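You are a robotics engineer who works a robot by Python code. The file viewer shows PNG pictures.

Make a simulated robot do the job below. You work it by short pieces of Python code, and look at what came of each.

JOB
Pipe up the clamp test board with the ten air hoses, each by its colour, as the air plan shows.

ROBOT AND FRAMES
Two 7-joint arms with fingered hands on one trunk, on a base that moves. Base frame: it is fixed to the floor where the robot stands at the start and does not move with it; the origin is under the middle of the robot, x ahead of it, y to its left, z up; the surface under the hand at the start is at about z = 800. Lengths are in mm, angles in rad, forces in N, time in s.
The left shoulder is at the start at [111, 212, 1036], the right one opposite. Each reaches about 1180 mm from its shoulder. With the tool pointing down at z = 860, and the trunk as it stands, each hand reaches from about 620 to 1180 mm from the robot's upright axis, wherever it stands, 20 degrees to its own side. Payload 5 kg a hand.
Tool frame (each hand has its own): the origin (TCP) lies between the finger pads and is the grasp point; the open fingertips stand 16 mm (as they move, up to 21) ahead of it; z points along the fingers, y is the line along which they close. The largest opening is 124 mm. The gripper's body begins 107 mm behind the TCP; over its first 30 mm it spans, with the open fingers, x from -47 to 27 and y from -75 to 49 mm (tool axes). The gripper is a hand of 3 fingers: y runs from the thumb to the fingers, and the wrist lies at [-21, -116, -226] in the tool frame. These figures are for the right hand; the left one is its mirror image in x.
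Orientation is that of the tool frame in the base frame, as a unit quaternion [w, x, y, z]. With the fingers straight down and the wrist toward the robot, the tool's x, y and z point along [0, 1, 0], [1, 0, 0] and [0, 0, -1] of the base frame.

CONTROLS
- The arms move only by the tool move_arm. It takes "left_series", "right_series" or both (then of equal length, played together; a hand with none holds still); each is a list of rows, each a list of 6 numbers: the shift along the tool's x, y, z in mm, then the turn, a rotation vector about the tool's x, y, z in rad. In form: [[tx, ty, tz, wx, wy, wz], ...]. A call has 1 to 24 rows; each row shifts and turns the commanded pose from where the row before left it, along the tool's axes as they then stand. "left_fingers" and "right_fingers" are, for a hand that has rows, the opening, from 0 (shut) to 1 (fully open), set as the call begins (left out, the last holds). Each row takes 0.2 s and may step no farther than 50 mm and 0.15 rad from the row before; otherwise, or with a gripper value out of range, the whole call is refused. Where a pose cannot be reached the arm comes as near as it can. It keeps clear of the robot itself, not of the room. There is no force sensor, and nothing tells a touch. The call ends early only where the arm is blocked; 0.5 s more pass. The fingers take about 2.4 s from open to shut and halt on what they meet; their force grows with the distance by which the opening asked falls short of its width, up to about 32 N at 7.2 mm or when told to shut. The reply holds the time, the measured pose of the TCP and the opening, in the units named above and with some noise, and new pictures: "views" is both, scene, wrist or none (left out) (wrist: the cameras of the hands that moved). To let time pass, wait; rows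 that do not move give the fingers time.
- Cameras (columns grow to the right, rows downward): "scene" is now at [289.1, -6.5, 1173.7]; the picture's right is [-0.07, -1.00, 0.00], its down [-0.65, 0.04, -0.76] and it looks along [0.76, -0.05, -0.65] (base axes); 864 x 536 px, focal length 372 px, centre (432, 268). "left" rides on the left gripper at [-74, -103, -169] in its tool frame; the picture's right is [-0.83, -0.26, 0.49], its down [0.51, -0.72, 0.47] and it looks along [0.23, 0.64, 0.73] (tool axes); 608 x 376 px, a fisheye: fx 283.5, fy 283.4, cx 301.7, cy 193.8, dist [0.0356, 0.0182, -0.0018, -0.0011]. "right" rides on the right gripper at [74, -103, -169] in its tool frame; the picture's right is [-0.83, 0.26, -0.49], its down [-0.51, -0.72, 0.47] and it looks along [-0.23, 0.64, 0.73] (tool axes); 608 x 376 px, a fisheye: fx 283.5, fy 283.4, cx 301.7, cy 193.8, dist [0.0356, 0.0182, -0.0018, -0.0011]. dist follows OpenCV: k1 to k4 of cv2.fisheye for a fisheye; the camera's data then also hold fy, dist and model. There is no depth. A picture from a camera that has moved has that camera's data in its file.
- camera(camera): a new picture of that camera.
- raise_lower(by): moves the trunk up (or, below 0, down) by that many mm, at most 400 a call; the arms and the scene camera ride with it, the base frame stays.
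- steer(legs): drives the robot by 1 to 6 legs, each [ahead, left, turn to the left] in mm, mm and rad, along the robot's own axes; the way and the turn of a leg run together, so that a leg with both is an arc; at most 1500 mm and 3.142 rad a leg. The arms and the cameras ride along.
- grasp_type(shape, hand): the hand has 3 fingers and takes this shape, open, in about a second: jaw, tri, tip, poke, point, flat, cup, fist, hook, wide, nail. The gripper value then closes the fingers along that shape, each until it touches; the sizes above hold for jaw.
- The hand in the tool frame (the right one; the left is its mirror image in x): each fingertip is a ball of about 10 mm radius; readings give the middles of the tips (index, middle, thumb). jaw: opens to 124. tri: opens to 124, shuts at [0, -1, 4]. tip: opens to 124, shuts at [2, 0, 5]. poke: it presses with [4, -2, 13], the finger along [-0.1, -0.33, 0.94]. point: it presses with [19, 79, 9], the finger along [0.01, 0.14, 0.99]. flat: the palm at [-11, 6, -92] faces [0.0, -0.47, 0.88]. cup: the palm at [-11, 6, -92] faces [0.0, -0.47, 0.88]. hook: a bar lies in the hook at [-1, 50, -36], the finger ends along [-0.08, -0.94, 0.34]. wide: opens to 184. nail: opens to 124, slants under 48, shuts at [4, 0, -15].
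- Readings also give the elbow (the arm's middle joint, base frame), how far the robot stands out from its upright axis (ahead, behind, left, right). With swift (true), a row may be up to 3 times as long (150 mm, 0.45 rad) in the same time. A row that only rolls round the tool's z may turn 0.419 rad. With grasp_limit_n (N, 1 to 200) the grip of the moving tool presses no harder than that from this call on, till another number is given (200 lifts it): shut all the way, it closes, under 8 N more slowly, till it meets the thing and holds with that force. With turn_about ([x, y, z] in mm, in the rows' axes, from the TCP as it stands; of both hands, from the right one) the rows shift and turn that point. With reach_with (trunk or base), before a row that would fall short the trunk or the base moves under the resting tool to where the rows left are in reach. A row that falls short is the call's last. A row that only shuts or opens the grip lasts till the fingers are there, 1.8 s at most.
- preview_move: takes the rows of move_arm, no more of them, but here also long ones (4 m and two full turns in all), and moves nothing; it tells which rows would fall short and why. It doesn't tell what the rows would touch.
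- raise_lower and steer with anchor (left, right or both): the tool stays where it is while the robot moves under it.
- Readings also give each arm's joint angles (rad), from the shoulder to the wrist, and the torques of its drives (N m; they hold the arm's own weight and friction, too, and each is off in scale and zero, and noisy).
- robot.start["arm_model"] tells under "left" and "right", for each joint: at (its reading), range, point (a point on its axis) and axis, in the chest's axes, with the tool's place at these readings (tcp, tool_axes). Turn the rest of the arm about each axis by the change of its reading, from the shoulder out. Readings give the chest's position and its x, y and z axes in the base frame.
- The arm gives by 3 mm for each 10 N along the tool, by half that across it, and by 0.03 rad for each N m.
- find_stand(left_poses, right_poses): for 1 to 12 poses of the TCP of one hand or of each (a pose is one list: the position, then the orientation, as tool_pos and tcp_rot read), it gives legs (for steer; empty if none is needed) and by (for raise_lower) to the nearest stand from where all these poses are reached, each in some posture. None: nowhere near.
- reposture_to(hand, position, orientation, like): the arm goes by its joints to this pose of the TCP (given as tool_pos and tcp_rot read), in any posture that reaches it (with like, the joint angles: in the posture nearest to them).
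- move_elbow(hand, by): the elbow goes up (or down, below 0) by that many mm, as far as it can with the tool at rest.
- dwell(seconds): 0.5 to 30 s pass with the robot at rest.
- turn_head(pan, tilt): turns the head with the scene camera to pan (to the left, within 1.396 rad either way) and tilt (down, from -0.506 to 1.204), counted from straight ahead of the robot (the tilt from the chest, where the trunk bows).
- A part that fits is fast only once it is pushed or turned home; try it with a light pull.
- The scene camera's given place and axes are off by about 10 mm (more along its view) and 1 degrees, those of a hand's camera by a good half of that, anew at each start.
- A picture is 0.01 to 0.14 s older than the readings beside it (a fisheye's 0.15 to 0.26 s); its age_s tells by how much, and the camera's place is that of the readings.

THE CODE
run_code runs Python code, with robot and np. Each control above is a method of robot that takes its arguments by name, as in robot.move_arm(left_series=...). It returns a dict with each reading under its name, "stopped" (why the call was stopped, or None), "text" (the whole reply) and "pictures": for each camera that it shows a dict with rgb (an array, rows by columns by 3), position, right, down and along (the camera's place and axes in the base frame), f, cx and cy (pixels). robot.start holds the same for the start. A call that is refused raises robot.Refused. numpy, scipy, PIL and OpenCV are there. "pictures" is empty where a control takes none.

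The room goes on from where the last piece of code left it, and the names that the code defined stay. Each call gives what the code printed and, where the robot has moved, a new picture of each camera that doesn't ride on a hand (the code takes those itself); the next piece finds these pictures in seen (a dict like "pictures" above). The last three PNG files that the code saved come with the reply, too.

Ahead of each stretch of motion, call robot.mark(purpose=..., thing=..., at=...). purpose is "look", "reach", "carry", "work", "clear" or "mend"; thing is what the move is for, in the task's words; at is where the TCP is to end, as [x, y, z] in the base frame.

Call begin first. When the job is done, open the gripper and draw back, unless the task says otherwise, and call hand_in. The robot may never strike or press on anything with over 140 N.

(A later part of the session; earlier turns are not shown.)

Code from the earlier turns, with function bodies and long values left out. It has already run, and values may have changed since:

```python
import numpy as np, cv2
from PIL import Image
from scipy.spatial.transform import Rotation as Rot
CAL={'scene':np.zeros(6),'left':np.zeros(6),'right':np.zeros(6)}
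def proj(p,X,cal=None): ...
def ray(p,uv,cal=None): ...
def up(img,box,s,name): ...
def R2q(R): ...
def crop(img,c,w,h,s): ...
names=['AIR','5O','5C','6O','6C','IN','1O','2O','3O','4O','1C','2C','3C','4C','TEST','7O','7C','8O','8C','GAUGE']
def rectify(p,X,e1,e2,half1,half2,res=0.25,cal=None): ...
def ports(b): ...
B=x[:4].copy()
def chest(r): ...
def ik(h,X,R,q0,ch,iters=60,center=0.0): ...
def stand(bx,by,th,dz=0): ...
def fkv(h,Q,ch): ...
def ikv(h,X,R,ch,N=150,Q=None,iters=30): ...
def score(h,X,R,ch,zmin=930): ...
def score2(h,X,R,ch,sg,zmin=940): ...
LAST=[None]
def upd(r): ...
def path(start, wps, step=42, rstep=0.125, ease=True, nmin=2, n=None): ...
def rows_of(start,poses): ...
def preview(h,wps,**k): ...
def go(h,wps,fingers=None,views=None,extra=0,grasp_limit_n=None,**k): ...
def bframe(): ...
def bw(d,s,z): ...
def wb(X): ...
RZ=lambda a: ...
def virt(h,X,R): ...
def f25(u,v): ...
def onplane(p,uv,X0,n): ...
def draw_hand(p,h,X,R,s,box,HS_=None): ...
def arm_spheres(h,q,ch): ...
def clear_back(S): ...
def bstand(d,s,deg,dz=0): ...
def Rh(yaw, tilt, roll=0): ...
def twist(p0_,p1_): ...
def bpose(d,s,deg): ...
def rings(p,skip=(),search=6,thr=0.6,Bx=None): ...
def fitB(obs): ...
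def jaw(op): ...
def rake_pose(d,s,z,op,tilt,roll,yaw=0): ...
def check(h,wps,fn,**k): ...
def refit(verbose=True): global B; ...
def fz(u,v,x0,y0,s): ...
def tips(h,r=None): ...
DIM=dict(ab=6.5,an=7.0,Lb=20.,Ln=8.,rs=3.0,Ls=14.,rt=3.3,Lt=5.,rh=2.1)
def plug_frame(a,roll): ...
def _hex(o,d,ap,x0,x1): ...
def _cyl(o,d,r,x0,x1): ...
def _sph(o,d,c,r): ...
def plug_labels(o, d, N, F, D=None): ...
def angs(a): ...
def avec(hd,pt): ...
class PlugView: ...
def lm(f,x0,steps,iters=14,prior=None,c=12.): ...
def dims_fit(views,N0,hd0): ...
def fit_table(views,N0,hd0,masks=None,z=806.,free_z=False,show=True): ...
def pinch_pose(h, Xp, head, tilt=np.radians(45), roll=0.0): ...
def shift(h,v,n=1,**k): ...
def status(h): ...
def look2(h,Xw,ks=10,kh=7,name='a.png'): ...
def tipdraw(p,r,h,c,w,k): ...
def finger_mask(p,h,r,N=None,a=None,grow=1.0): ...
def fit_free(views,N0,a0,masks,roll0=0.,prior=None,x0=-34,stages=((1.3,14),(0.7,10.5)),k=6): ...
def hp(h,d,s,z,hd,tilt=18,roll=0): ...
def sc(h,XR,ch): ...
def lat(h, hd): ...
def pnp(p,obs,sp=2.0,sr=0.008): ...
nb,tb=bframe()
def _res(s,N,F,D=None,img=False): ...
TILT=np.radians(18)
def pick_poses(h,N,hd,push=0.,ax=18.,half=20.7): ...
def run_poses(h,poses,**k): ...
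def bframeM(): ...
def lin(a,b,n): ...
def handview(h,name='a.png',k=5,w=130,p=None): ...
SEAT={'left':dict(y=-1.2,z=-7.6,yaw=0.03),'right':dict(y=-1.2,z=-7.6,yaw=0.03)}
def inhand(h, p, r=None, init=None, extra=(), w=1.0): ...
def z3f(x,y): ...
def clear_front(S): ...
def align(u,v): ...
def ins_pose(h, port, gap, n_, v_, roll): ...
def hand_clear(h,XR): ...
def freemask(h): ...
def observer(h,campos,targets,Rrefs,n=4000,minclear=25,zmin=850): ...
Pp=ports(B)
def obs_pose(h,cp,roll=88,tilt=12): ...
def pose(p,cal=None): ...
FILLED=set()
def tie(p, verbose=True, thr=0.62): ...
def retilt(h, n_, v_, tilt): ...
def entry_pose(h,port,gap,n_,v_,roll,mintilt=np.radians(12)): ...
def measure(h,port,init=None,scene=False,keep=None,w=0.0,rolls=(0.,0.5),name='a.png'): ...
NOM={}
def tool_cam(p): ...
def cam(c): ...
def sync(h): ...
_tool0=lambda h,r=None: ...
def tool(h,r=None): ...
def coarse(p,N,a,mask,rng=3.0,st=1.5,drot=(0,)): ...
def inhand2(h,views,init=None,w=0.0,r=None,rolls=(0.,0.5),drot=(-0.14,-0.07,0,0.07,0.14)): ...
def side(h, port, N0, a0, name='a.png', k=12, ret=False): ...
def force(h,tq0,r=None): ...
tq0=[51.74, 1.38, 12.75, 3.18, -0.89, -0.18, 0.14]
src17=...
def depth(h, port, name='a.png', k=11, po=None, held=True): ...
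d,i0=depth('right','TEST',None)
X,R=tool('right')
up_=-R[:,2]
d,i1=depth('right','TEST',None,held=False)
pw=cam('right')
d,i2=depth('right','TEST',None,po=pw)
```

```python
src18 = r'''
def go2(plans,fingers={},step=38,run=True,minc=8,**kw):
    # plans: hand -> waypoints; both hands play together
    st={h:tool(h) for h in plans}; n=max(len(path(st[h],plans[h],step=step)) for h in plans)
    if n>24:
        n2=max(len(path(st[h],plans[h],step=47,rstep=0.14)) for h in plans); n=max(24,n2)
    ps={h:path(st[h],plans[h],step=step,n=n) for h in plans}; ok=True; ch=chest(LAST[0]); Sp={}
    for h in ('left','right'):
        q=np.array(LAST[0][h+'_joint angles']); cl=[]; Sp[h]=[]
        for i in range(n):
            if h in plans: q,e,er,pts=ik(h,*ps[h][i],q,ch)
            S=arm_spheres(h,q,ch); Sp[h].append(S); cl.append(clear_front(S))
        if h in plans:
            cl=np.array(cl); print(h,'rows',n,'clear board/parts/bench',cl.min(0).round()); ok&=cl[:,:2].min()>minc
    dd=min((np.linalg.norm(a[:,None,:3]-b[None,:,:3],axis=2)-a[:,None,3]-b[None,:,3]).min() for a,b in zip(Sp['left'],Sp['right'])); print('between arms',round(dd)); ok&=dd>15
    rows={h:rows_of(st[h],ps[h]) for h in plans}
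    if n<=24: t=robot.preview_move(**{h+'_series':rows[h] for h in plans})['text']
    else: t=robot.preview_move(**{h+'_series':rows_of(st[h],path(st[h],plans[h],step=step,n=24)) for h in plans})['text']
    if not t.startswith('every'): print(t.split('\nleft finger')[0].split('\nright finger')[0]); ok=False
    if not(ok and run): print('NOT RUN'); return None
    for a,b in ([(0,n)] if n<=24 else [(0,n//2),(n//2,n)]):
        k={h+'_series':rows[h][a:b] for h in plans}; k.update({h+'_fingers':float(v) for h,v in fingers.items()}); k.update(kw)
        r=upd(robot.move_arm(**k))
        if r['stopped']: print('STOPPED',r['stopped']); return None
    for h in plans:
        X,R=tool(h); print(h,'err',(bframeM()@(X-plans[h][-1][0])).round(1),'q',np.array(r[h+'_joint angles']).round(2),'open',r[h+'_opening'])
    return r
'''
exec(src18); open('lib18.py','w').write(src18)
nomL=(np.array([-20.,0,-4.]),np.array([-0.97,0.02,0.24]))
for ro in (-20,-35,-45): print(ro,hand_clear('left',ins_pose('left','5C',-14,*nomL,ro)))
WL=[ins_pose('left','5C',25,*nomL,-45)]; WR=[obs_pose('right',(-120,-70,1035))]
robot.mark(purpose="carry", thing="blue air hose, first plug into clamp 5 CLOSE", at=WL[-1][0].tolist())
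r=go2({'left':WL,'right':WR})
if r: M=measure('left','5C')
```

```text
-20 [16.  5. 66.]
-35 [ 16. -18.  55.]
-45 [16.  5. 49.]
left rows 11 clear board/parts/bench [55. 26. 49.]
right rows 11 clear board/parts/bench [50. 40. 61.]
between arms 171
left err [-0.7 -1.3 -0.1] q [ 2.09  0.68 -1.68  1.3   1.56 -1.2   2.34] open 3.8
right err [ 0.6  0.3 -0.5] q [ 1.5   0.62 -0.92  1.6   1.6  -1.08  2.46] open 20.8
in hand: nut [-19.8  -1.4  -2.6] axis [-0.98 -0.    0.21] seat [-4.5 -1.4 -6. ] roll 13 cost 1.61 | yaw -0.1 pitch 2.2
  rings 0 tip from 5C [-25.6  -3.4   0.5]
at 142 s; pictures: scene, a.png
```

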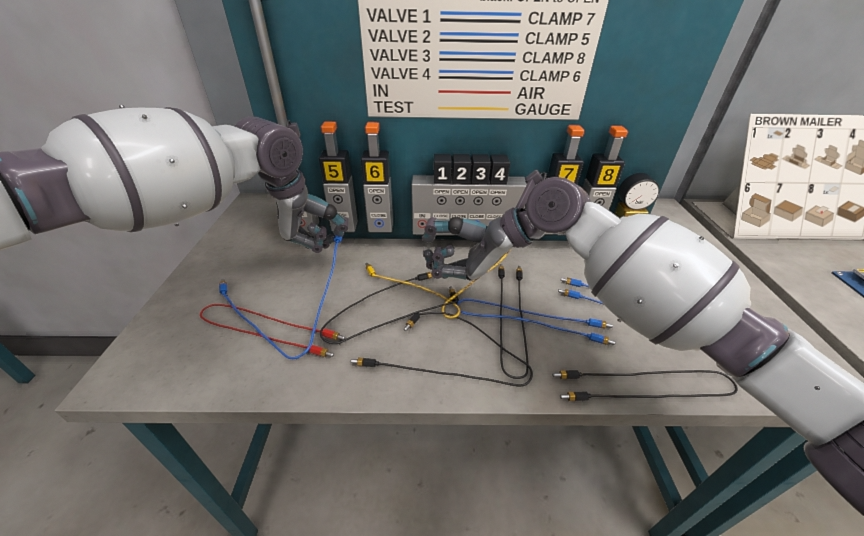

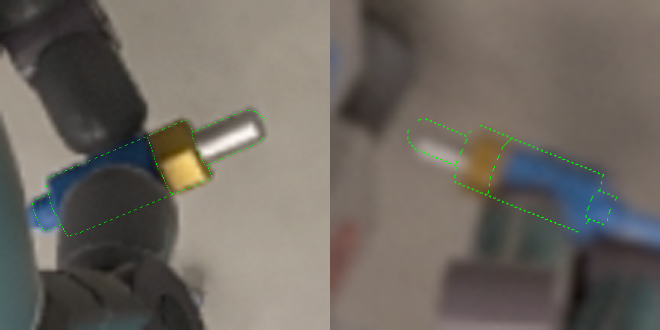

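```python
src19 = r'''
def inhand2(h,views,init=None,w=0.0,r=None,rolls=(0.,0.5),drot=(-0.14,-0.07,0,0.07,0.14)):
    r=r or LAST[0]; X,R=tool(h,r); sg=-1 if h=='left' else 1; S=SEAT[h]; best=None
    def seat(N,a):
        n=R.T@(N-X); v=R.T@a; q=n+v*((4.5*sg-n[0])/v[0]); return q,v,n
    def prior(w):
        def f(x):
            q,v,n=seat(x[:3],avec(x[3],x[4])); return w*np.array([(q[1]-S['y'])/0.25,(v[1]-S['yaw'])/0.008])
        return f
    masks=[finger_mask(v,h,r,grow=0.5 if i==0 else -0.5) for i,v in enumerate(views)]
    n0,v0=init if init is not None else (np.array([4.5*sg,S['y'],S['z']])+16*np.array([np.cos(.22)*sg,0.0,np.sin(.22)]),np.array([np.cos(.22)*sg,0.0,np.sin(.22)]))
    N,a=coarse(views[0],X+R@n0,R@v0,masks[0],drot=drot,rng=4.5 if init is None else 3)
    for ro in rolls:
        x,C,sd,ims=fit_free(views[:1],N,a,masks[:1],roll0=ro,prior=prior(3))
        if best is None or C<best[1]: best=(x,C,sd,ims)
    x,C,sd,ims=best; a=avec(x[3],x[4]); q,v,n=seat(x[:3],a); tip1=x[:3]+14*a
    if len(views)>1:
        o=pose(views[0])[0]; N=x[:3].copy(); T0=N+10*a; B0=N-26*a; p=views[1]
        pv=PlugView(p,N,a,mask=masks[1],blur=0.8+(0.5 if p['name']=='right' else 0),rad=15,x0=-36,x1=19,ss=2); bb=None
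        for i in np.arange(-6,6.1,1.):
            for j in np.arange(-3,3.1,1.):
                T1=T0+(T0-o)/np.linalg.norm(T0-o)*(i+j); B1=B0+(B0-o)/np.linalg.norm(B0-o)*(i-j); a1=(T1-B1)/np.linalg.norm(T1-B1); N1=T1-10*a1
                rr=pv.res(N1,plug_frame(a1,x[5])); c=np.sum(np.sqrt(1+(rr/8)**2))+1.0*j*j
                if bb is None or c<bb[0]: bb=(c,N1,a1)
        x,C,sd,ims=fit_free(views,bb[1],bb[2],masks,roll0=x[5],prior=prior(max(w,0.25)),stages=((0.7,11.5),))
        a=avec(x[3],x[4]); q,v,n=seat(x[:3],a)
    print('in hand: nut',n.round(1),'axis',v.round(3),'seat',q.round(1),'roll',round(np.degrees(x[5])),'cost %.2f'%C,'| yaw %.1f pitch %.1f'%(np.degrees(x[3]-B[3]),np.degrees(x[4])),'| one-view tip off',(bframeM()@(tip1-x[:3]-14*a)).round(1))
    return n,v,ims
'''
exec(src19); open('lib19.py','w').write(src19)
SEAT['left']=dict(y=-1.2,z=-7.6,yaw=0.0)
M=measure('left','5C'); pw,po=M['views']; tie(po); print(po['cal'])
Image.fromarray(np.hstack([pw['rgb'],po['rgb']])).save('b.png')
```

```text
in hand: nut [-19.8  -1.3  -2.3] axis [-0.97  0.    0.22] seat [-4.5 -1.3 -5.8] roll 12 cost 1.67 | yaw -0.3 pitch 1.6 | one-view tip off [ 0.   0.  -0.1]
  rings 0 tip from 5C [-25.6  -3.5   0.1]
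right rings ['5O', '6O', 'IN', '1O', '2O', '1C', '2C'] rms 0.06 d [-1.4  3.5 -5. ] [ 0.98 -0.02  0.19]
[-3.88  4.48  0.43  0.01  0.01  0.01]
at 142 s; pictures: a.png, b.png
```

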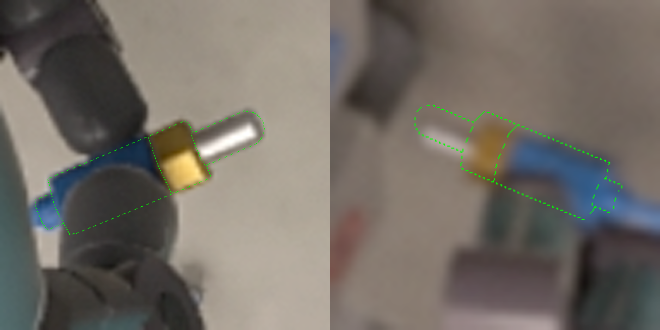

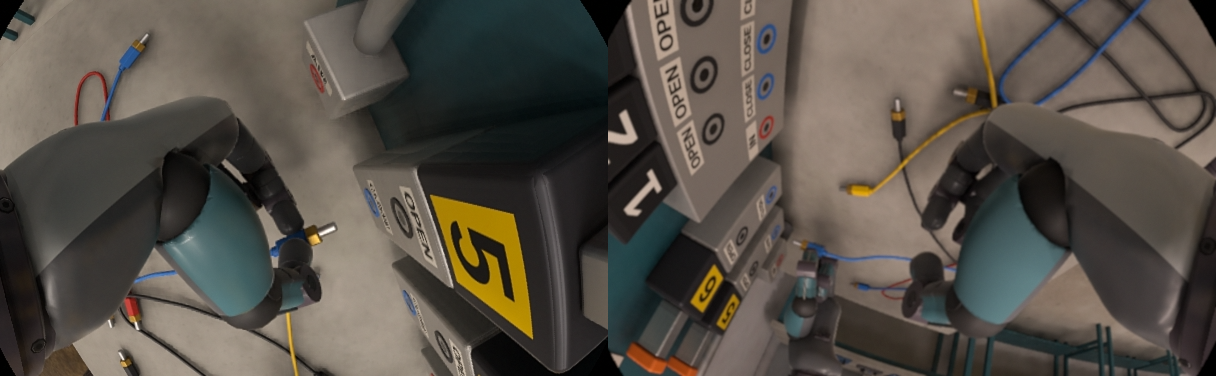

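```python
src20 = r'''
def find_ring2(p,n,search=6):
    # image-space match of the ring as this camera should see it; good at grazing angles
    X=ports(B)[n]; nn,tt=bframe(); o,R=pose(p); H,W=p['rgb'].shape[:2]
    graz=((X-o)@nn)/np.linalg.norm(X-o)
    if graz<0.085 or (X-o)@R[:,2]<30: return None,0
    c=proj(p,X)[0]; k=np.arange(24)*np.pi/12; rim=proj(p,X+13.5*(np.cos(k)[:,None]*tt+np.sin(k)[:,None]*np.array([0,0,1.])))
    u0,v0=np.floor(rim.min(0)).astype(int)-2; u1,v1=np.ceil(rim.max(0)).astype(int)+3
    if u0<1 or v0<1 or u1>W-1 or v1>H-1: return None,0
    if np.linalg.svd(rim-c,compute_uv=False)[1]/np.sqrt(12)<2.0: return None,0
    ss=4; U,V=np.meshgrid(u0-0.5+(np.arange((u1-u0)*ss)+.5)/ss,v0-0.5+(np.arange((v1-v0)*ss)+.5)/ss)
    _,d=ray(p,np.c_[U.ravel(),V.ravel()]); den=np.maximum(d@nn,1e-3); Q=o+d*(((X-o)@nn)/den)[:,None]-X; rr=np.linalg.norm(Q,axis=1).reshape(U.shape)
    sg=ss*(1.1 if p['name']=='right' else 0.65)
    Tr=cv2.GaussianBlur(((rr>7.3)&(rr<11)).astype(np.float32),(0,0),sg); Th=cv2.GaussianBlur((rr<3.9).astype(np.float32),(0,0),sg)
    Mk=cv2.dilate((rr<12.5).astype(np.uint8),np.ones((5,5),np.uint8)).astype(np.float32)
    pad=cv2.copyMakeBorder(p['rgb'],20,20,20,20,cv2.BORDER_REPLICATE)
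    I=cv2.resize(pad[v0+20-search:v1+20+search,u0+20-search:u1+20+search],None,fx=ss,fy=ss,interpolation=cv2.INTER_CUBIC).astype(np.float32)
    if n.endswith('O'): D=-I.mean(2); T=Tr+Th
    else:
        col={'C':(-1,0,1.),'N':(1,-.5,-.5),'R':(1,-.5,-.5),'T':(.5,.5,-1),'E':(.5,.5,-1)}[n[-1]]
        if n=='GAUGE': D=I.mean(2); T=0.6*Tr-Th
        else: D=I@np.array(col,np.float32)-0.35*I.mean(2); T=Tr+0.5*Th
    S=np.nan_to_num(cv2.matchTemplate(np.ascontiguousarray(D),T.astype(np.float32),cv2.TM_CCOEFF_NORMED,mask=Mk))
    j,i=np.unravel_index(np.argmax(S),S.shape)
    if min(i,j)==0 or j==S.shape[0]-1 or i==S.shape[1]-1: return None,0
    di=0.5*(S[j,i-1]-S[j,i+1])/(S[j,i-1]-2*S[j,i]+S[j,i+1]); dj=0.5*(S[j-1,i]-S[j+1,i])/(S[j-1,i]-2*S[j,i]+S[j+1,i])
    return c+np.array([i+di,j+dj])/ss-search,float(S[j,i])
def tie(p,verbose=True,thr=0.7,start=None):
    p.pop('cal',None); o=[]; c0=CAL[p['name']]
    if start is not None: p['cal']=start
    for search in (7,3,2):
        o=[]
        for n in names:
            if n in FILLED: continue
            uv,s=find_ring2(p,n,search)
            if uv is not None and s>thr: o.append((p,n,uv,s))
        if len(o)<2: break
        while True:
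            c,e=pnp(p,o,sp=2.5,sr=0.009); en=np.linalg.norm(e,axis=1)
            if en.max()<(1.2 if search==7 else 0.55) or len(o)<=2: break
            o.pop(int(en.argmax()))
        p['cal']=c
    if verbose:
        if len(o)>=2: print(p['name'],'rings',[t[1] for t in o],'rms %.2f'%np.sqrt((e**2).mean()),'cal',p['cal'][:3].round(1),np.degrees(p['cal'])[3:].round(2))
        else: print(p['name'],'no rings')
    return o
'''
exec(src20); open('lib20.py','w').write(src20)
o1=tie(pw); print([(t[1],round(t[3],2)) for t in o1]); o2=tie(po); print([(t[1],round(t[3],2)) for t in o2])
n_,v_,ims=inhand2('left',[pw,po]); X,R=tool('left'); print(bframeM()@(X+R@(n_+14*v_)-Pp['5C']))
c=proj(po,X+R@n_)[0]; z=crop(po['rgb'],c,36,36,1).astype(float); z=np.clip((z-z.min())/(z.max()-z.min())*255,0,255).astype(np.uint8)
Image.fromarray(np.hstack([cv2.resize(z,(540,540),interpolation=cv2.INTER_NEAREST)]+[cv2.resize(i,(540,540)) for i in ims])).save('a.png')
```

```text
left rings ['AIR', '5O', '5C', '6O', '6C'] rms 0.04 cal [-2.1  8.1  6.5] [ 0.16 -0.03  0.3 ]
[('AIR', 0.84), ('5O', 0.84), ('5C', 0.86), ('6O', 0.78), ('6C', 0.89)]
right rings ['AIR', '5O', '5C', '6O', '6C', 'IN', '1O', '2O', '1C', '2C'] rms 0.06 cal [-3.9  4.7  0.4] [0.83 0.66 0.57]
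[('AIR', 0.92), ('5O', 0.93), ('5C', 0.9), ('6O', 0.95), ('6C', 0.97), ('IN', 0.93), ('1O', 0.97), ('2O', 0.97), ('1C', 0.97), ('2C', 0.97)]
in hand: nut [-17.7  -3.3  -4.1] axis [-0.98 -0.01  0.2 ] seat [-4.5 -3.2 -6.8] roll 13 cost 1.20 | yaw 0.2 pitch 2.8 | one-view tip off [-0.1 -1.  -3.9]
[-28.12  -3.9    2.6 ]
at 142 s; pictures: a.png
```

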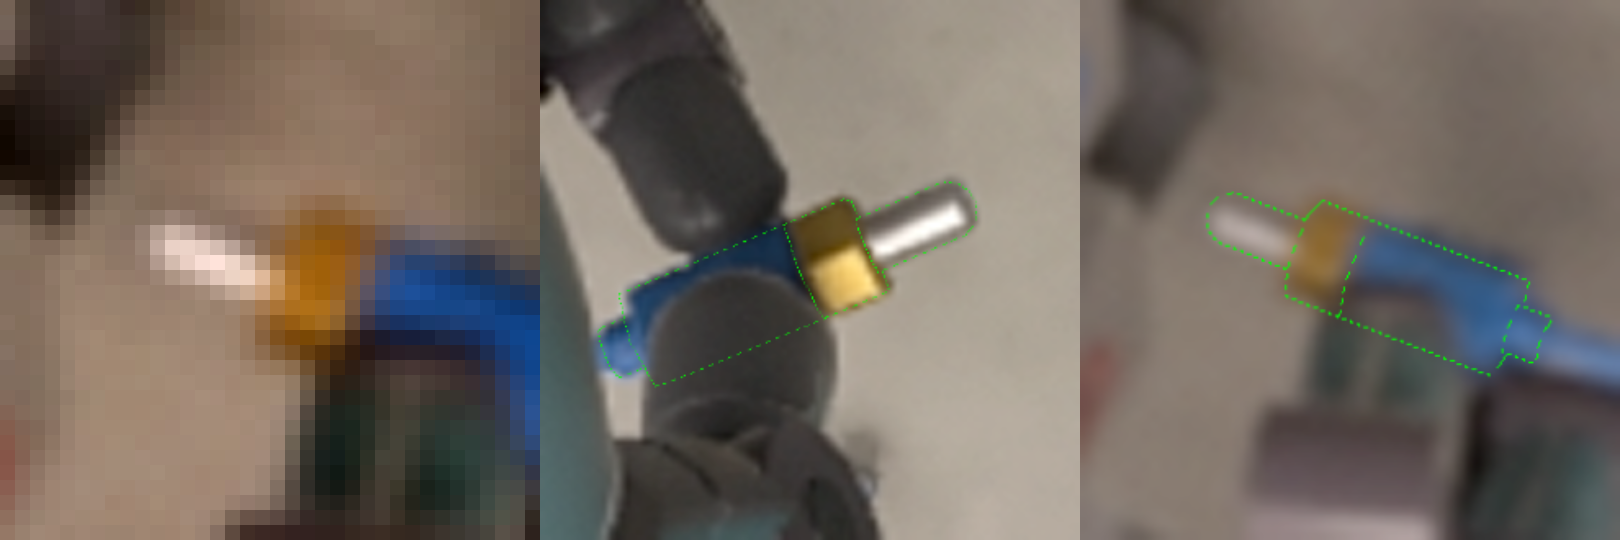

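```python
src21 = r'''
CMD={}
def tool_eff(p):
    h=p['name']; o,Rc=pose(p); c=CAL[h]; Rn=Rc@Rot.from_rotvec(c[3:]).as_matrix().T; on=o-Rn@c[:3]
    R=Rn@NOM[h][1].T; return on-R@NOM[h][0],R
def settool(h,XR):
    LAST[0][h+'_tool_pos']=XR[0].tolist(); LAST[0][h+'_tcp_rot']=R2q(XR[1]); LAST[0][h+'_synced']=True
def dr(h,poses,**k):
    # rows counted from the last commanded pose (dead reckoning)
    rows=rows_of(CMD[h],poses); r=upd(robot.move_arm(**{h+'_series':rows},**k)); CMD[h]=poses[-1]
    if r['stopped']: print('STOPPED',r['stopped'])
    r[h+'_raw']=_tool0(h,r); settool(h,CMD[h]); return r
def measure(h,port,init=None,name='a.png',w=0.):
    o='left' if h=='right' else 'right'; pw=cam(h); po=cam(o); oo=tie(po,verbose=False); ow=tie(pw,verbose=False)
    CMD[h]=tool_eff(pw); settool(h,CMD[h])
    n,v,ims=inhand2(h,[pw,po],init=init,w=w); X,R=tool(h); e=bframeM()@(X+R@(n+14*v)-ports(B)[port])
    print('  rings',len(ow),len(oo),'tip from',port,e.round(1))
    if name: Image.fromarray(np.hstack(ims)).save(name)
    return dict(n=n,v=v,e=e,ims=ims,views=[pw,po],nr=len(ow),tq=list(LAST[0][h+'_joint torques']))
'''
exec(src21); open('lib21.py','w').write(src21)
CAL['left']=np.r_[-1.2,7.0,6.2,np.radians([0.25,-0.05,0.38])]; CAL['right']=np.r_[-3.0,2.5,3.6,np.radians([0.3,0.58,0.5])]
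M=measure('left','5C',name=None); n_,v_=M['n'],M['v']
E0=entry_pose('left','5C',5,n_,v_,-45); E1=entry_pose('left','5C',-5,n_,v_,-45)
robot.mark(purpose="work", thing="blue air hose, first plug into clamp 5 CLOSE", at=E1[0].tolist())
Ea=entry_pose('left','5C',12,n_,v_,-45)
r=dr('left',[Ea,E0]+lin(E0,E1,3)); print('F',force('left',M['tq']),r['left_fingertips'])
d,_=depth('left','5C')
```

```text
in hand: nut [-19.2  -2.6  -4.3] axis [-0.98 -0.    0.21] seat [-4.5 -2.5 -7.4] roll 12 cost 1.35 | yaw 0.3 pitch 2.5 | one-view tip off [-0.  -0.6 -2.5]
  rings 5 10 tip from 5C [-27.9  -4.    2.4]
F [2.28 0.26 0.96] [[-6.0, 10.2, -14.9], [11.8, -2.5, -69.9], [-2.5, -15.9, -15.6]]
  depth: nut 10.0 mm before the face, pitch 0, cost 1.34
at 144 s; pictures: scene, a.png
```

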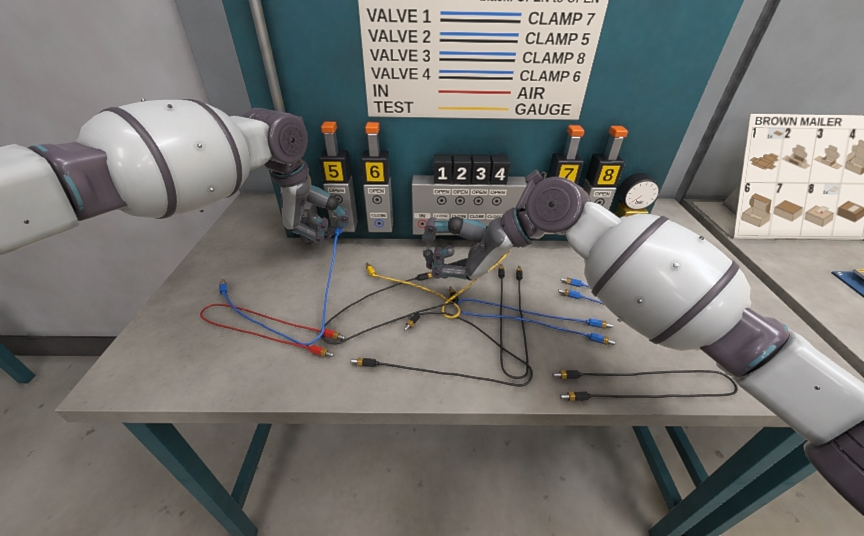

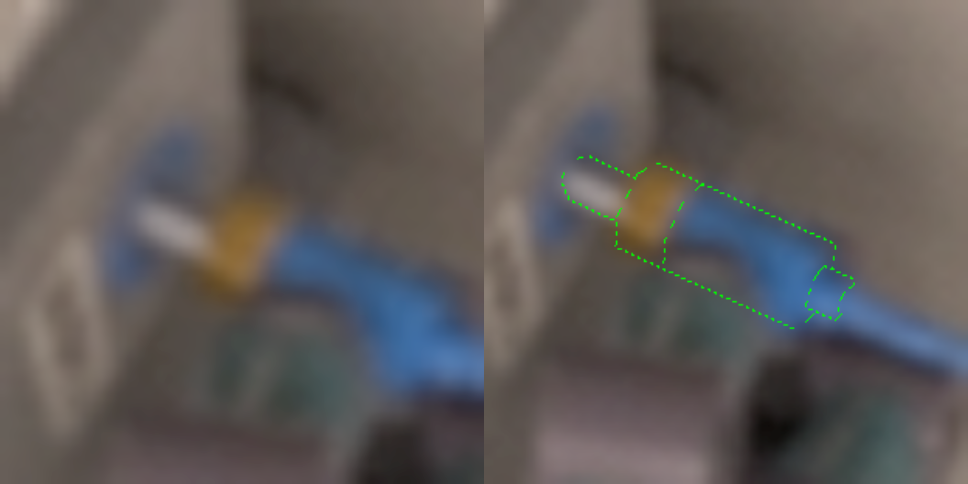

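```python
def push_home(h,port,M,roll,over=11):
    n2,v2=retilt(h,M['n'],M['v'],max(np.arcsin(M['v'][2]),np.radians(15)))
    Ea=ins_pose(h,port,-10,n2,v2,roll); Eb=ins_pose(h,port,-14-over,n2,v2,roll)
    robot.mark(purpose="work", thing=M.get('thing','air hose plug')+" into "+port, at=ins_pose(h,port,-14,n2,v2,roll)[0].tolist())
    r=dr(h,lin(CMD[h],Ea,2)+lin(Ea,Eb,3),grasp_limit_n=28); F=force(h,M['tq']); print('pushed: F',F.round(1),'tips',r[h+'_fingertips'][0],r[h+'_fingertips'][2])
    return F
M['thing']='blue air hose, first plug'
F=push_home('left','5C',M,-45); d,_=depth('left','5C')
```

```text
pushed: F [20.1  0.4  0.4] tips [-5.0, 11.6, -13.4] [0.7, -13.6, -15.9]
  depth: nut 0.5 mm before the face, pitch 0, cost 1.26
at 146 s; pictures: scene, a.png
```

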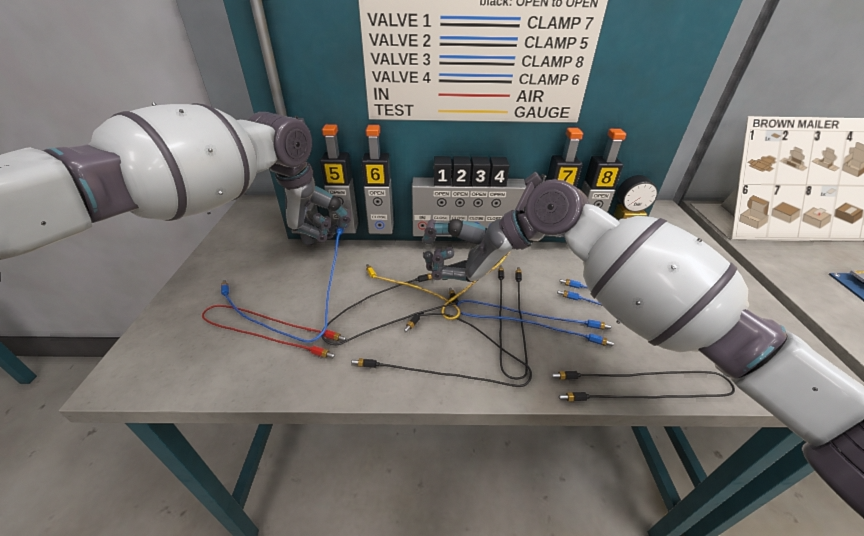

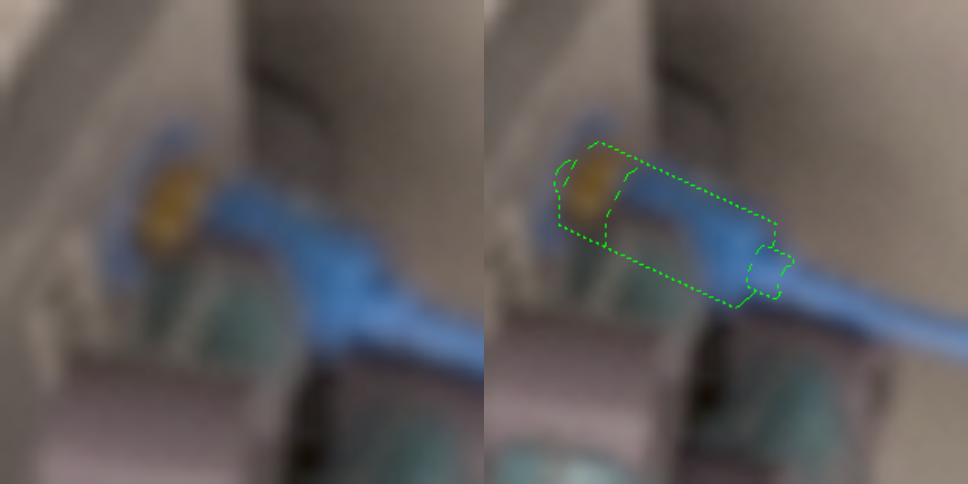

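```python
def release(h,port,back=10,then=(),name='a.png'):
    X,R=CMD[h]; r=dr(h,lin((X,R),(X-back*nb,R),2)); F=force(h,M['tq']); X,R=CMD[h]; u=-R[:,2]
    robot.mark(purpose="clear", thing=M.get('thing','air hose plug')+" in "+port, at=(X+40*u-28*nb).tolist())
    r=dr(h,[(X,R)],**{h+'_fingers':0.16}); o=r[h+'_opening']
    r=dr(h,[(X+12*u-2*nb,R),(X+28*u-13*nb,R),(X+40*u-28*nb,R)]); FILLED.add(port); print('unloaded F',F.round(1),'opened',o)
    d1,i1=depth(h,port,None,held=False)
    pw=cam(h); tie(pw,verbose=False); d2,i2=depth(h,port,None,po=pw)
    if name: Image.fromarray(np.hstack([i1[:,484:],i2[:,484:]])).resize((760,380)).save(name)
release('left','5C')
pR=cam('right'); up(pR['rgb'],(230,20,520,220),4,'b.png')
```

```text
unloaded F [-5.   0.2  0.9] opened 20.0
  depth: nut 0.5 mm before the face, pitch 0, cost 1.27
  depth: nut 0.5 mm before the face, pitch 3, cost 1.33
at 150 s; pictures: scene, a.png, b.png
```

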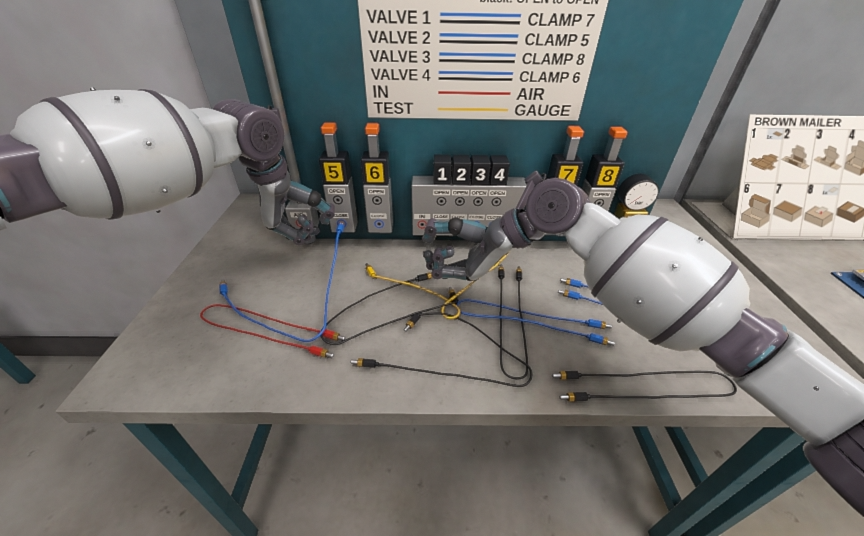

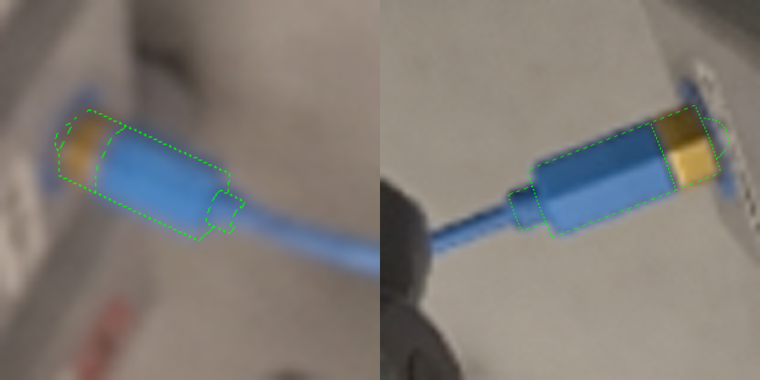

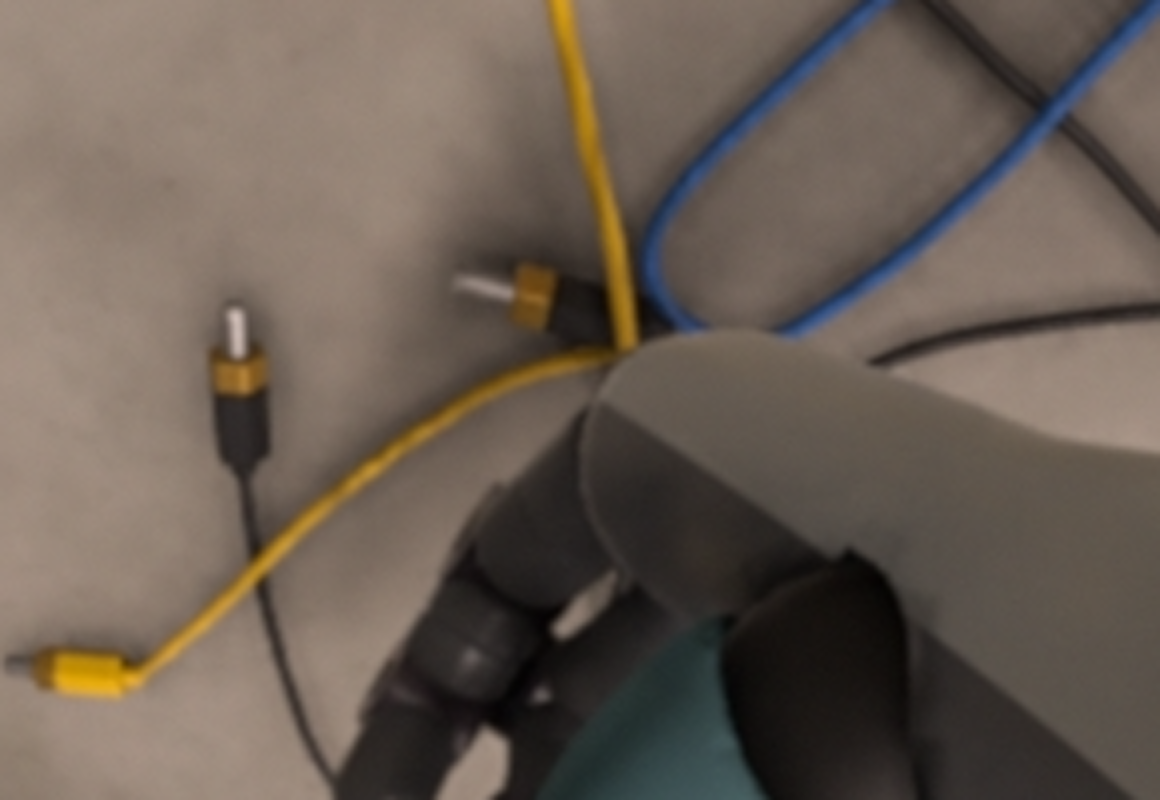

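```python
def top(p=None,d0=-430,d1=20,s0=-680,s1=620,res=0.8,name='a.png',z=804):
    p=p or cam('scene'); im=rectify(p,bw((d0+d1)/2,(s0+s1)/2,z),-tb,-nb,(s1-s0)/2,(d1-d0)/2,res).copy()
    st=100 if res>0.45 else 50
    for s in range(int(np.ceil(s0/st))*st,int(s1)+1,st):
        c=int((s1-s)/res); cv2.line(im,(c,0),(c,8),(255,255,0),1); cv2.putText(im,str(s),(c-15,22),0,0.45,(255,255,0),1)
    for d in range(int(np.ceil(d0/st))*st,int(d1)+1,st):
        c=int((d1-d)/res); cv2.line(im,(0,c),(8,c),(255,255,0),1); cv2.putText(im,str(d),(10,c+5),0,0.45,(255,255,0),1)
    if name: Image.fromarray(im).save(name)
    return p
pS=top(d0=-380,d1=-30,s0=-150,s1=330,res=0.4)
```

```text
at 150 s; pictures: a.png
```

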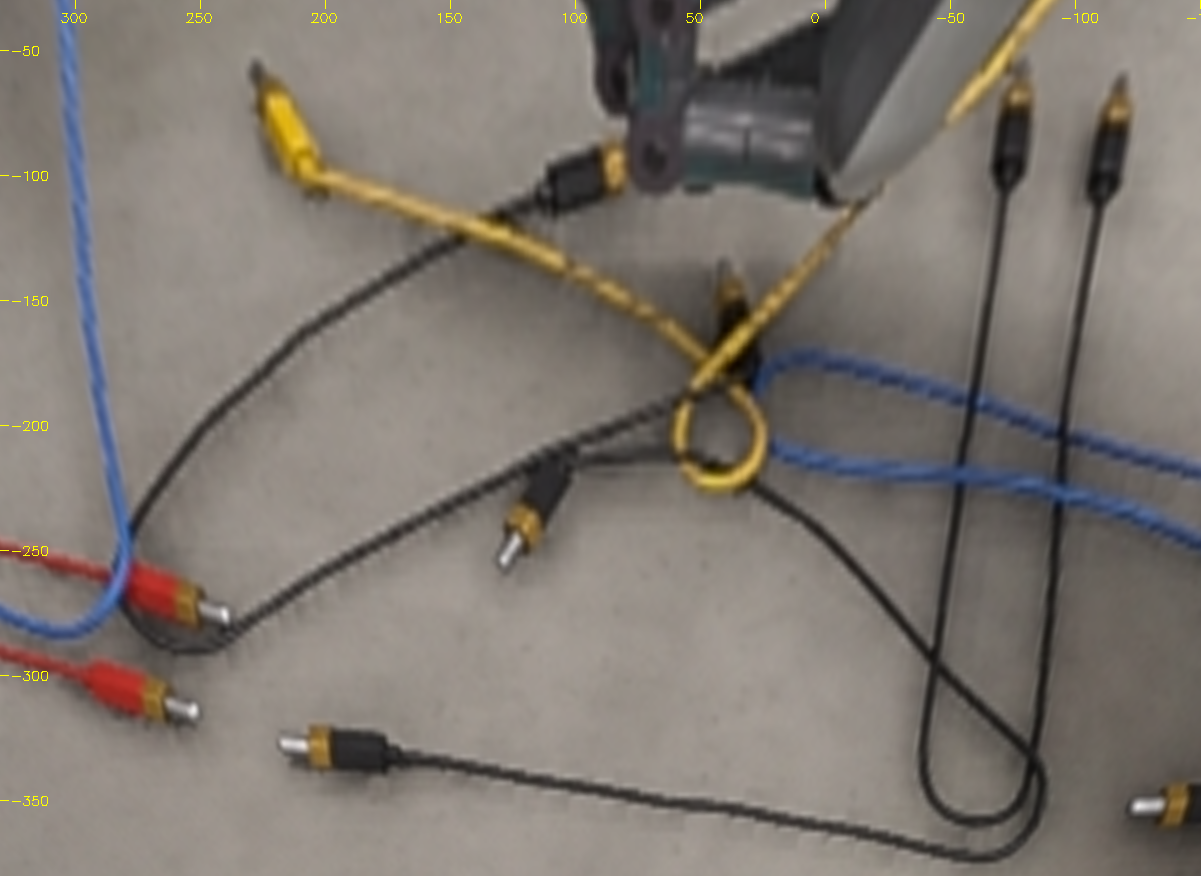

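```python
def locate(p,d,s,hd,h=None,show=None):
    # (d,s): rough middle of the nut's front face
    N=bw(d,s,806); a=avec(B[3]+np.radians(hd),0); m=finger_mask(p,h,LAST[0]) if h else None
    N2,a2=coarse(p,N,a,m,rng=6,st=2,drot=(-0.12,0,0.12))
    o=pose(p)[0]; f=lambda Q:o+(Q-o)*(806-o[2])/(Q[2]-o[2]); N3=f(N2); a3=N3-f(N2-25*a2)
    N,hd,C,ims=fit_table([p],N3,np.arctan2(a3[1],a3[0]),masks=[m]); print('plug at',wb(N).round(1),'heading %.1f cost %.2f'%(np.degrees(hd-B[3]),C))
    if show: Image.fromarray(ims[0]).save(show)
    return N,hd
def hover_pose(h,N,hd,ax=21,back=22,z=850):
    G=np.array([N[0],N[1],z])-(ax+back)*avec(hd,0); return pinch_pose(h,G,hd,TILT)
N,hd=locate(pS,-65,222,30)
Wh=hover_pose('right',N,hd); WL=[obs_pose('left',(-130,600,1040))]
robot.mark(purpose="reach", thing="yellow air hose, second plug", at=Wh[0].tolist())
r=go2({'left':WL,'right':[hp('right',-150,120,900,15,16,40),Wh]},grasp_limit_n=5)
if r:
    pw=cam('right'); tie(pw); CMD['right']=tool_eff(pw); print(wb(CMD['right'][0]),wb(tool_cam(pw)[0]),wb(Wh[0]))
    N,hd=locate(pw,*wb(N)[:2],np.degrees(hd-B[3]),h='right',show='a.png')
```

```text
plug at [-71.6 222.3 806. ] heading 30.7 cost 2.30
left rows 15 clear board/parts/bench [57. 20. 65.]
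right rows 15 clear board/parts/bench [128.  82.  39.]
between arms 114
left err [0.6 1.8 0.2] q [ 1.8   1.1  -1.36  1.35  2.32 -1.15  1.78] open 19.3
right err [-2.7  1.2  0.5] q [ 2.    0.06 -1.69  1.25  0.82 -1.72  2.47] open 20.7
right rings ['5O', '6O', '6C', 'IN', '1O', '2O', '3O', '4O', '1C', '2C', '3C', '4C', '7O'] rms 0.06 cal [-3.4  2.7  4.3] [0.17 0.48 0.56]
[-109.43  200.11  833.73] [-109.78  199.62  834.78] [-107.12  198.44  834.31]
plug at [-72.5 221.3 806. ] heading 27.9 cost 0.76
at 153 s; pictures: scene, a.png
```

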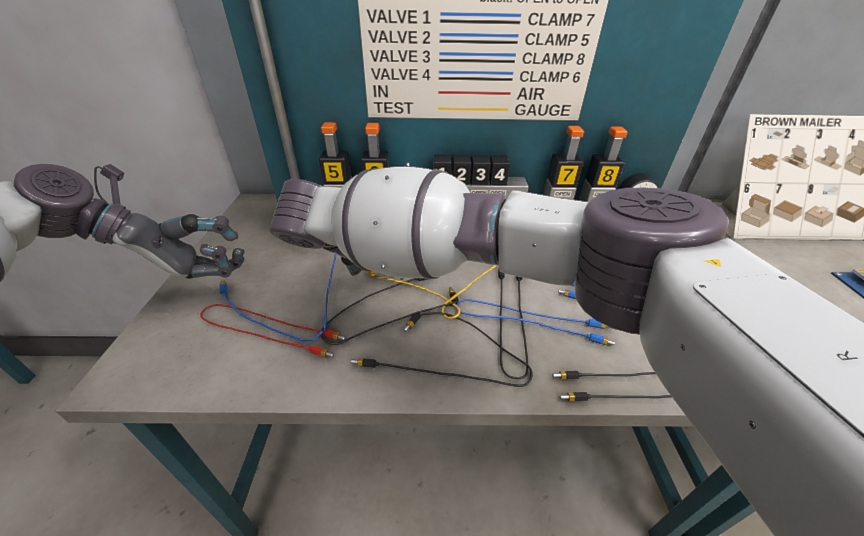

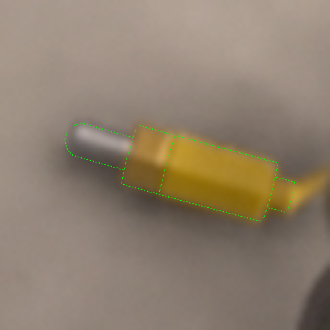

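```python
import inspect
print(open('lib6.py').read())
import types
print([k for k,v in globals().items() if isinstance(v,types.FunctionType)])
ps=cam('scene'); Image.fromarray(cv2.resize(ps['rgb'],None,fx=1.6,fy=1.6,interpolation=cv2.INTER_CUBIC)).save('b.png')
top(ps,-430,60,-660,660,1.0)
```

```text
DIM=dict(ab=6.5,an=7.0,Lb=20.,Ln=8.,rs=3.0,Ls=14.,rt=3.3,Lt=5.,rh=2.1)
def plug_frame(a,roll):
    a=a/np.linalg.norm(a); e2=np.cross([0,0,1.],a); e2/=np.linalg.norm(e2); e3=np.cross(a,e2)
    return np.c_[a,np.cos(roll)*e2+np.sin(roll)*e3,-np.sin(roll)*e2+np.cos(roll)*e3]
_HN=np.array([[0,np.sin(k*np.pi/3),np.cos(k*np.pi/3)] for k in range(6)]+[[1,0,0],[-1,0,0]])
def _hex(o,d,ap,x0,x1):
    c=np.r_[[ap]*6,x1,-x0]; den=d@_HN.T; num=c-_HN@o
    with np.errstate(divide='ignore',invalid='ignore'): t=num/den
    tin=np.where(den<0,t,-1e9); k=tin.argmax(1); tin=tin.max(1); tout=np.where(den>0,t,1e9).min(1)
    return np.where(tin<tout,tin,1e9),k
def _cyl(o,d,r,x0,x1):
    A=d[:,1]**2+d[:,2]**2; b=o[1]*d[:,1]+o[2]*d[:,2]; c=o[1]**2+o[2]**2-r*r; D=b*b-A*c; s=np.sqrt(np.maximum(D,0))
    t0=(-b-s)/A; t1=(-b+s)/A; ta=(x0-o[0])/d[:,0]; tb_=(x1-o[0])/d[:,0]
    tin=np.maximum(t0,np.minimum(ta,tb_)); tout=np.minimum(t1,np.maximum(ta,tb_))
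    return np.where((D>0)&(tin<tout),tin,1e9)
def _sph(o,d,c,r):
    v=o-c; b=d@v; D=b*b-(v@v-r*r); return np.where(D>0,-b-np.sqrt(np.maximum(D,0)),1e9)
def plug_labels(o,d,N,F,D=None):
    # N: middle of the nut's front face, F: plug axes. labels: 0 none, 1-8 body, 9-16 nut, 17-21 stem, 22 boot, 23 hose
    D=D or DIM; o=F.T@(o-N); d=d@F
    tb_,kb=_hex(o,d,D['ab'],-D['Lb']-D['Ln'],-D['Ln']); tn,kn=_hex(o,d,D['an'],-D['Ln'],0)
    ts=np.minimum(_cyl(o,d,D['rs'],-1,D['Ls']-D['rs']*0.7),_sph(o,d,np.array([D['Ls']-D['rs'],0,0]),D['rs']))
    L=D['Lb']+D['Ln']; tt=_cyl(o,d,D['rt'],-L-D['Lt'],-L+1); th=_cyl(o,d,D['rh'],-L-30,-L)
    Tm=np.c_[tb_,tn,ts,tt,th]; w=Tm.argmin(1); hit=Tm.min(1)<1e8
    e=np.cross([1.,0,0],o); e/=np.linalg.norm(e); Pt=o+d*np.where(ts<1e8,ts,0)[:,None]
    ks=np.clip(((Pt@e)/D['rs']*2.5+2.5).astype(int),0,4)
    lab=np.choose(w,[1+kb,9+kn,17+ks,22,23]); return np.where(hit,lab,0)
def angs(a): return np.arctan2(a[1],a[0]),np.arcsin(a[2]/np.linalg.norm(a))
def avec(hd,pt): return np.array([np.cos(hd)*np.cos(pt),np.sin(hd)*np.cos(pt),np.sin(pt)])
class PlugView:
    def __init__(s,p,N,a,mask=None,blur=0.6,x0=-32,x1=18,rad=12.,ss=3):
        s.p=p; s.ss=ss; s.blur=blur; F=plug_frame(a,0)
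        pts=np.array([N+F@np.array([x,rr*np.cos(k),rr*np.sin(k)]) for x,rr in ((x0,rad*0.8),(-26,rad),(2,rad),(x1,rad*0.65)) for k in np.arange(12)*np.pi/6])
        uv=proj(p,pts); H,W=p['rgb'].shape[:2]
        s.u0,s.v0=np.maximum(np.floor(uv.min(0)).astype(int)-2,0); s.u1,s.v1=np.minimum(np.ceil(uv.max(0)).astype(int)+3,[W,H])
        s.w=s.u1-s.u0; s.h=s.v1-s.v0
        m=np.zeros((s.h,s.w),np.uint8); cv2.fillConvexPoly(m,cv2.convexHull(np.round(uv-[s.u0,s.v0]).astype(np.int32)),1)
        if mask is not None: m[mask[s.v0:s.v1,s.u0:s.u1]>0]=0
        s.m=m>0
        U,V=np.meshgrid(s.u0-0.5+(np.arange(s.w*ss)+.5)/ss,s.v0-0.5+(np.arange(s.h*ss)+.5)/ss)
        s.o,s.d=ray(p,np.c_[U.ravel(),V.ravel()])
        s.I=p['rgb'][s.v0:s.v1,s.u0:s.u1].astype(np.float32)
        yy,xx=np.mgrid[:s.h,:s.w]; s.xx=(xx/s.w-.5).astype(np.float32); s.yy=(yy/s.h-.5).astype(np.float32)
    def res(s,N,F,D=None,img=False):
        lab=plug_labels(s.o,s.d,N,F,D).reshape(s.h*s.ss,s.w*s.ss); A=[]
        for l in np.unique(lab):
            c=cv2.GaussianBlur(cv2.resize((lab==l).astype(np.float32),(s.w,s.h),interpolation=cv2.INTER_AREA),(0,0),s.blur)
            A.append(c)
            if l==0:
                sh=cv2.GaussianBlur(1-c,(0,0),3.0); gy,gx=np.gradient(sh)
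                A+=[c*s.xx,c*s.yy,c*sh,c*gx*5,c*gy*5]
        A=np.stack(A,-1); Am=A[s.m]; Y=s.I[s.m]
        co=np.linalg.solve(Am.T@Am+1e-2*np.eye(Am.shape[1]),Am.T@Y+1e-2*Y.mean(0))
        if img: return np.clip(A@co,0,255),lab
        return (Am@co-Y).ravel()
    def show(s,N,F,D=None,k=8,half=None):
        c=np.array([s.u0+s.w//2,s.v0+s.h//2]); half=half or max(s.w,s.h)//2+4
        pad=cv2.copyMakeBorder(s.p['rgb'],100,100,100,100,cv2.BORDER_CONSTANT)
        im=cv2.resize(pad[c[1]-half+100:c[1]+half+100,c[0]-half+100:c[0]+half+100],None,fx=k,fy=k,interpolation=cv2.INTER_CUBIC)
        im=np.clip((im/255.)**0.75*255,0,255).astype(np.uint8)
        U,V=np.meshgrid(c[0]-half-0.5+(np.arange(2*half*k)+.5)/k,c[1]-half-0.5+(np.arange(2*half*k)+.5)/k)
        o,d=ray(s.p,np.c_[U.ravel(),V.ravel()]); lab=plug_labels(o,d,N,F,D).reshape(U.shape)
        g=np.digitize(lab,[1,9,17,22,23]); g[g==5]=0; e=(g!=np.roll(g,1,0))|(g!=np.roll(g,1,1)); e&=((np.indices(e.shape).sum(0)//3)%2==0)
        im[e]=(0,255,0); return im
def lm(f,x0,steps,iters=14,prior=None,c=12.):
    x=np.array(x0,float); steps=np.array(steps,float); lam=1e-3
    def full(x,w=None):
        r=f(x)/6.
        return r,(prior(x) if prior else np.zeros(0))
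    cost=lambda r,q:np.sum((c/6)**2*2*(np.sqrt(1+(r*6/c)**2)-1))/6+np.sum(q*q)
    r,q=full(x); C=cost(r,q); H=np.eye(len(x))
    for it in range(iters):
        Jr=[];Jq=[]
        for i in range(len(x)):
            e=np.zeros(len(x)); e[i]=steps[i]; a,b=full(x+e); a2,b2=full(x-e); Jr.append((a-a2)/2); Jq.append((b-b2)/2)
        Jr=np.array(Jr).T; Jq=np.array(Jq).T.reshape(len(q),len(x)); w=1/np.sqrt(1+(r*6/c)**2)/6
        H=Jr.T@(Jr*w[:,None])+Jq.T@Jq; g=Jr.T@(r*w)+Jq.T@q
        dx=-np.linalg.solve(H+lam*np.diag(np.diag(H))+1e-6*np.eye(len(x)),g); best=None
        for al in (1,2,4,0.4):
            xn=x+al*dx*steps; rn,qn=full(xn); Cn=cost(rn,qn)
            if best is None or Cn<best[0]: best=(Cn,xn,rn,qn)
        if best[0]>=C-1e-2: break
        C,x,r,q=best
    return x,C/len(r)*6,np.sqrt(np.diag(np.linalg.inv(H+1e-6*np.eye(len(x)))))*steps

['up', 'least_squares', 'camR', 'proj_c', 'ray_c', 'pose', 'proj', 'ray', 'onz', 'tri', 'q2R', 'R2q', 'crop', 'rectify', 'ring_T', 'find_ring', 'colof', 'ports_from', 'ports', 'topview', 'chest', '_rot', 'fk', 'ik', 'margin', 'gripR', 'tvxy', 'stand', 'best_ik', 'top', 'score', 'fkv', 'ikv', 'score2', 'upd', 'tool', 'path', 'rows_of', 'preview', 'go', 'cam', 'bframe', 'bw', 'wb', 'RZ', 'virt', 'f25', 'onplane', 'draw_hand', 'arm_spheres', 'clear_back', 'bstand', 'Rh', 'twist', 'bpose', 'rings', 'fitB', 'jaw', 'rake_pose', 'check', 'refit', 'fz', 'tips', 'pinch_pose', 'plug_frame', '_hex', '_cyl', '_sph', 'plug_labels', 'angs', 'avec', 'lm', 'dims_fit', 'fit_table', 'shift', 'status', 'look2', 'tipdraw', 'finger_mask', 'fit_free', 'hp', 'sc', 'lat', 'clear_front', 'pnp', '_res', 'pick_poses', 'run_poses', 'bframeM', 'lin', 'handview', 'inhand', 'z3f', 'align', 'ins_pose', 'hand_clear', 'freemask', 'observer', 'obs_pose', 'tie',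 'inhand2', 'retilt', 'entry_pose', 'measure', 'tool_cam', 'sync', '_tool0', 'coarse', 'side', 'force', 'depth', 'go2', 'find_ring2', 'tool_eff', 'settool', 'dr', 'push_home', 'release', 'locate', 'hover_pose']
at 153 s; pictures: b.png, a.png
```

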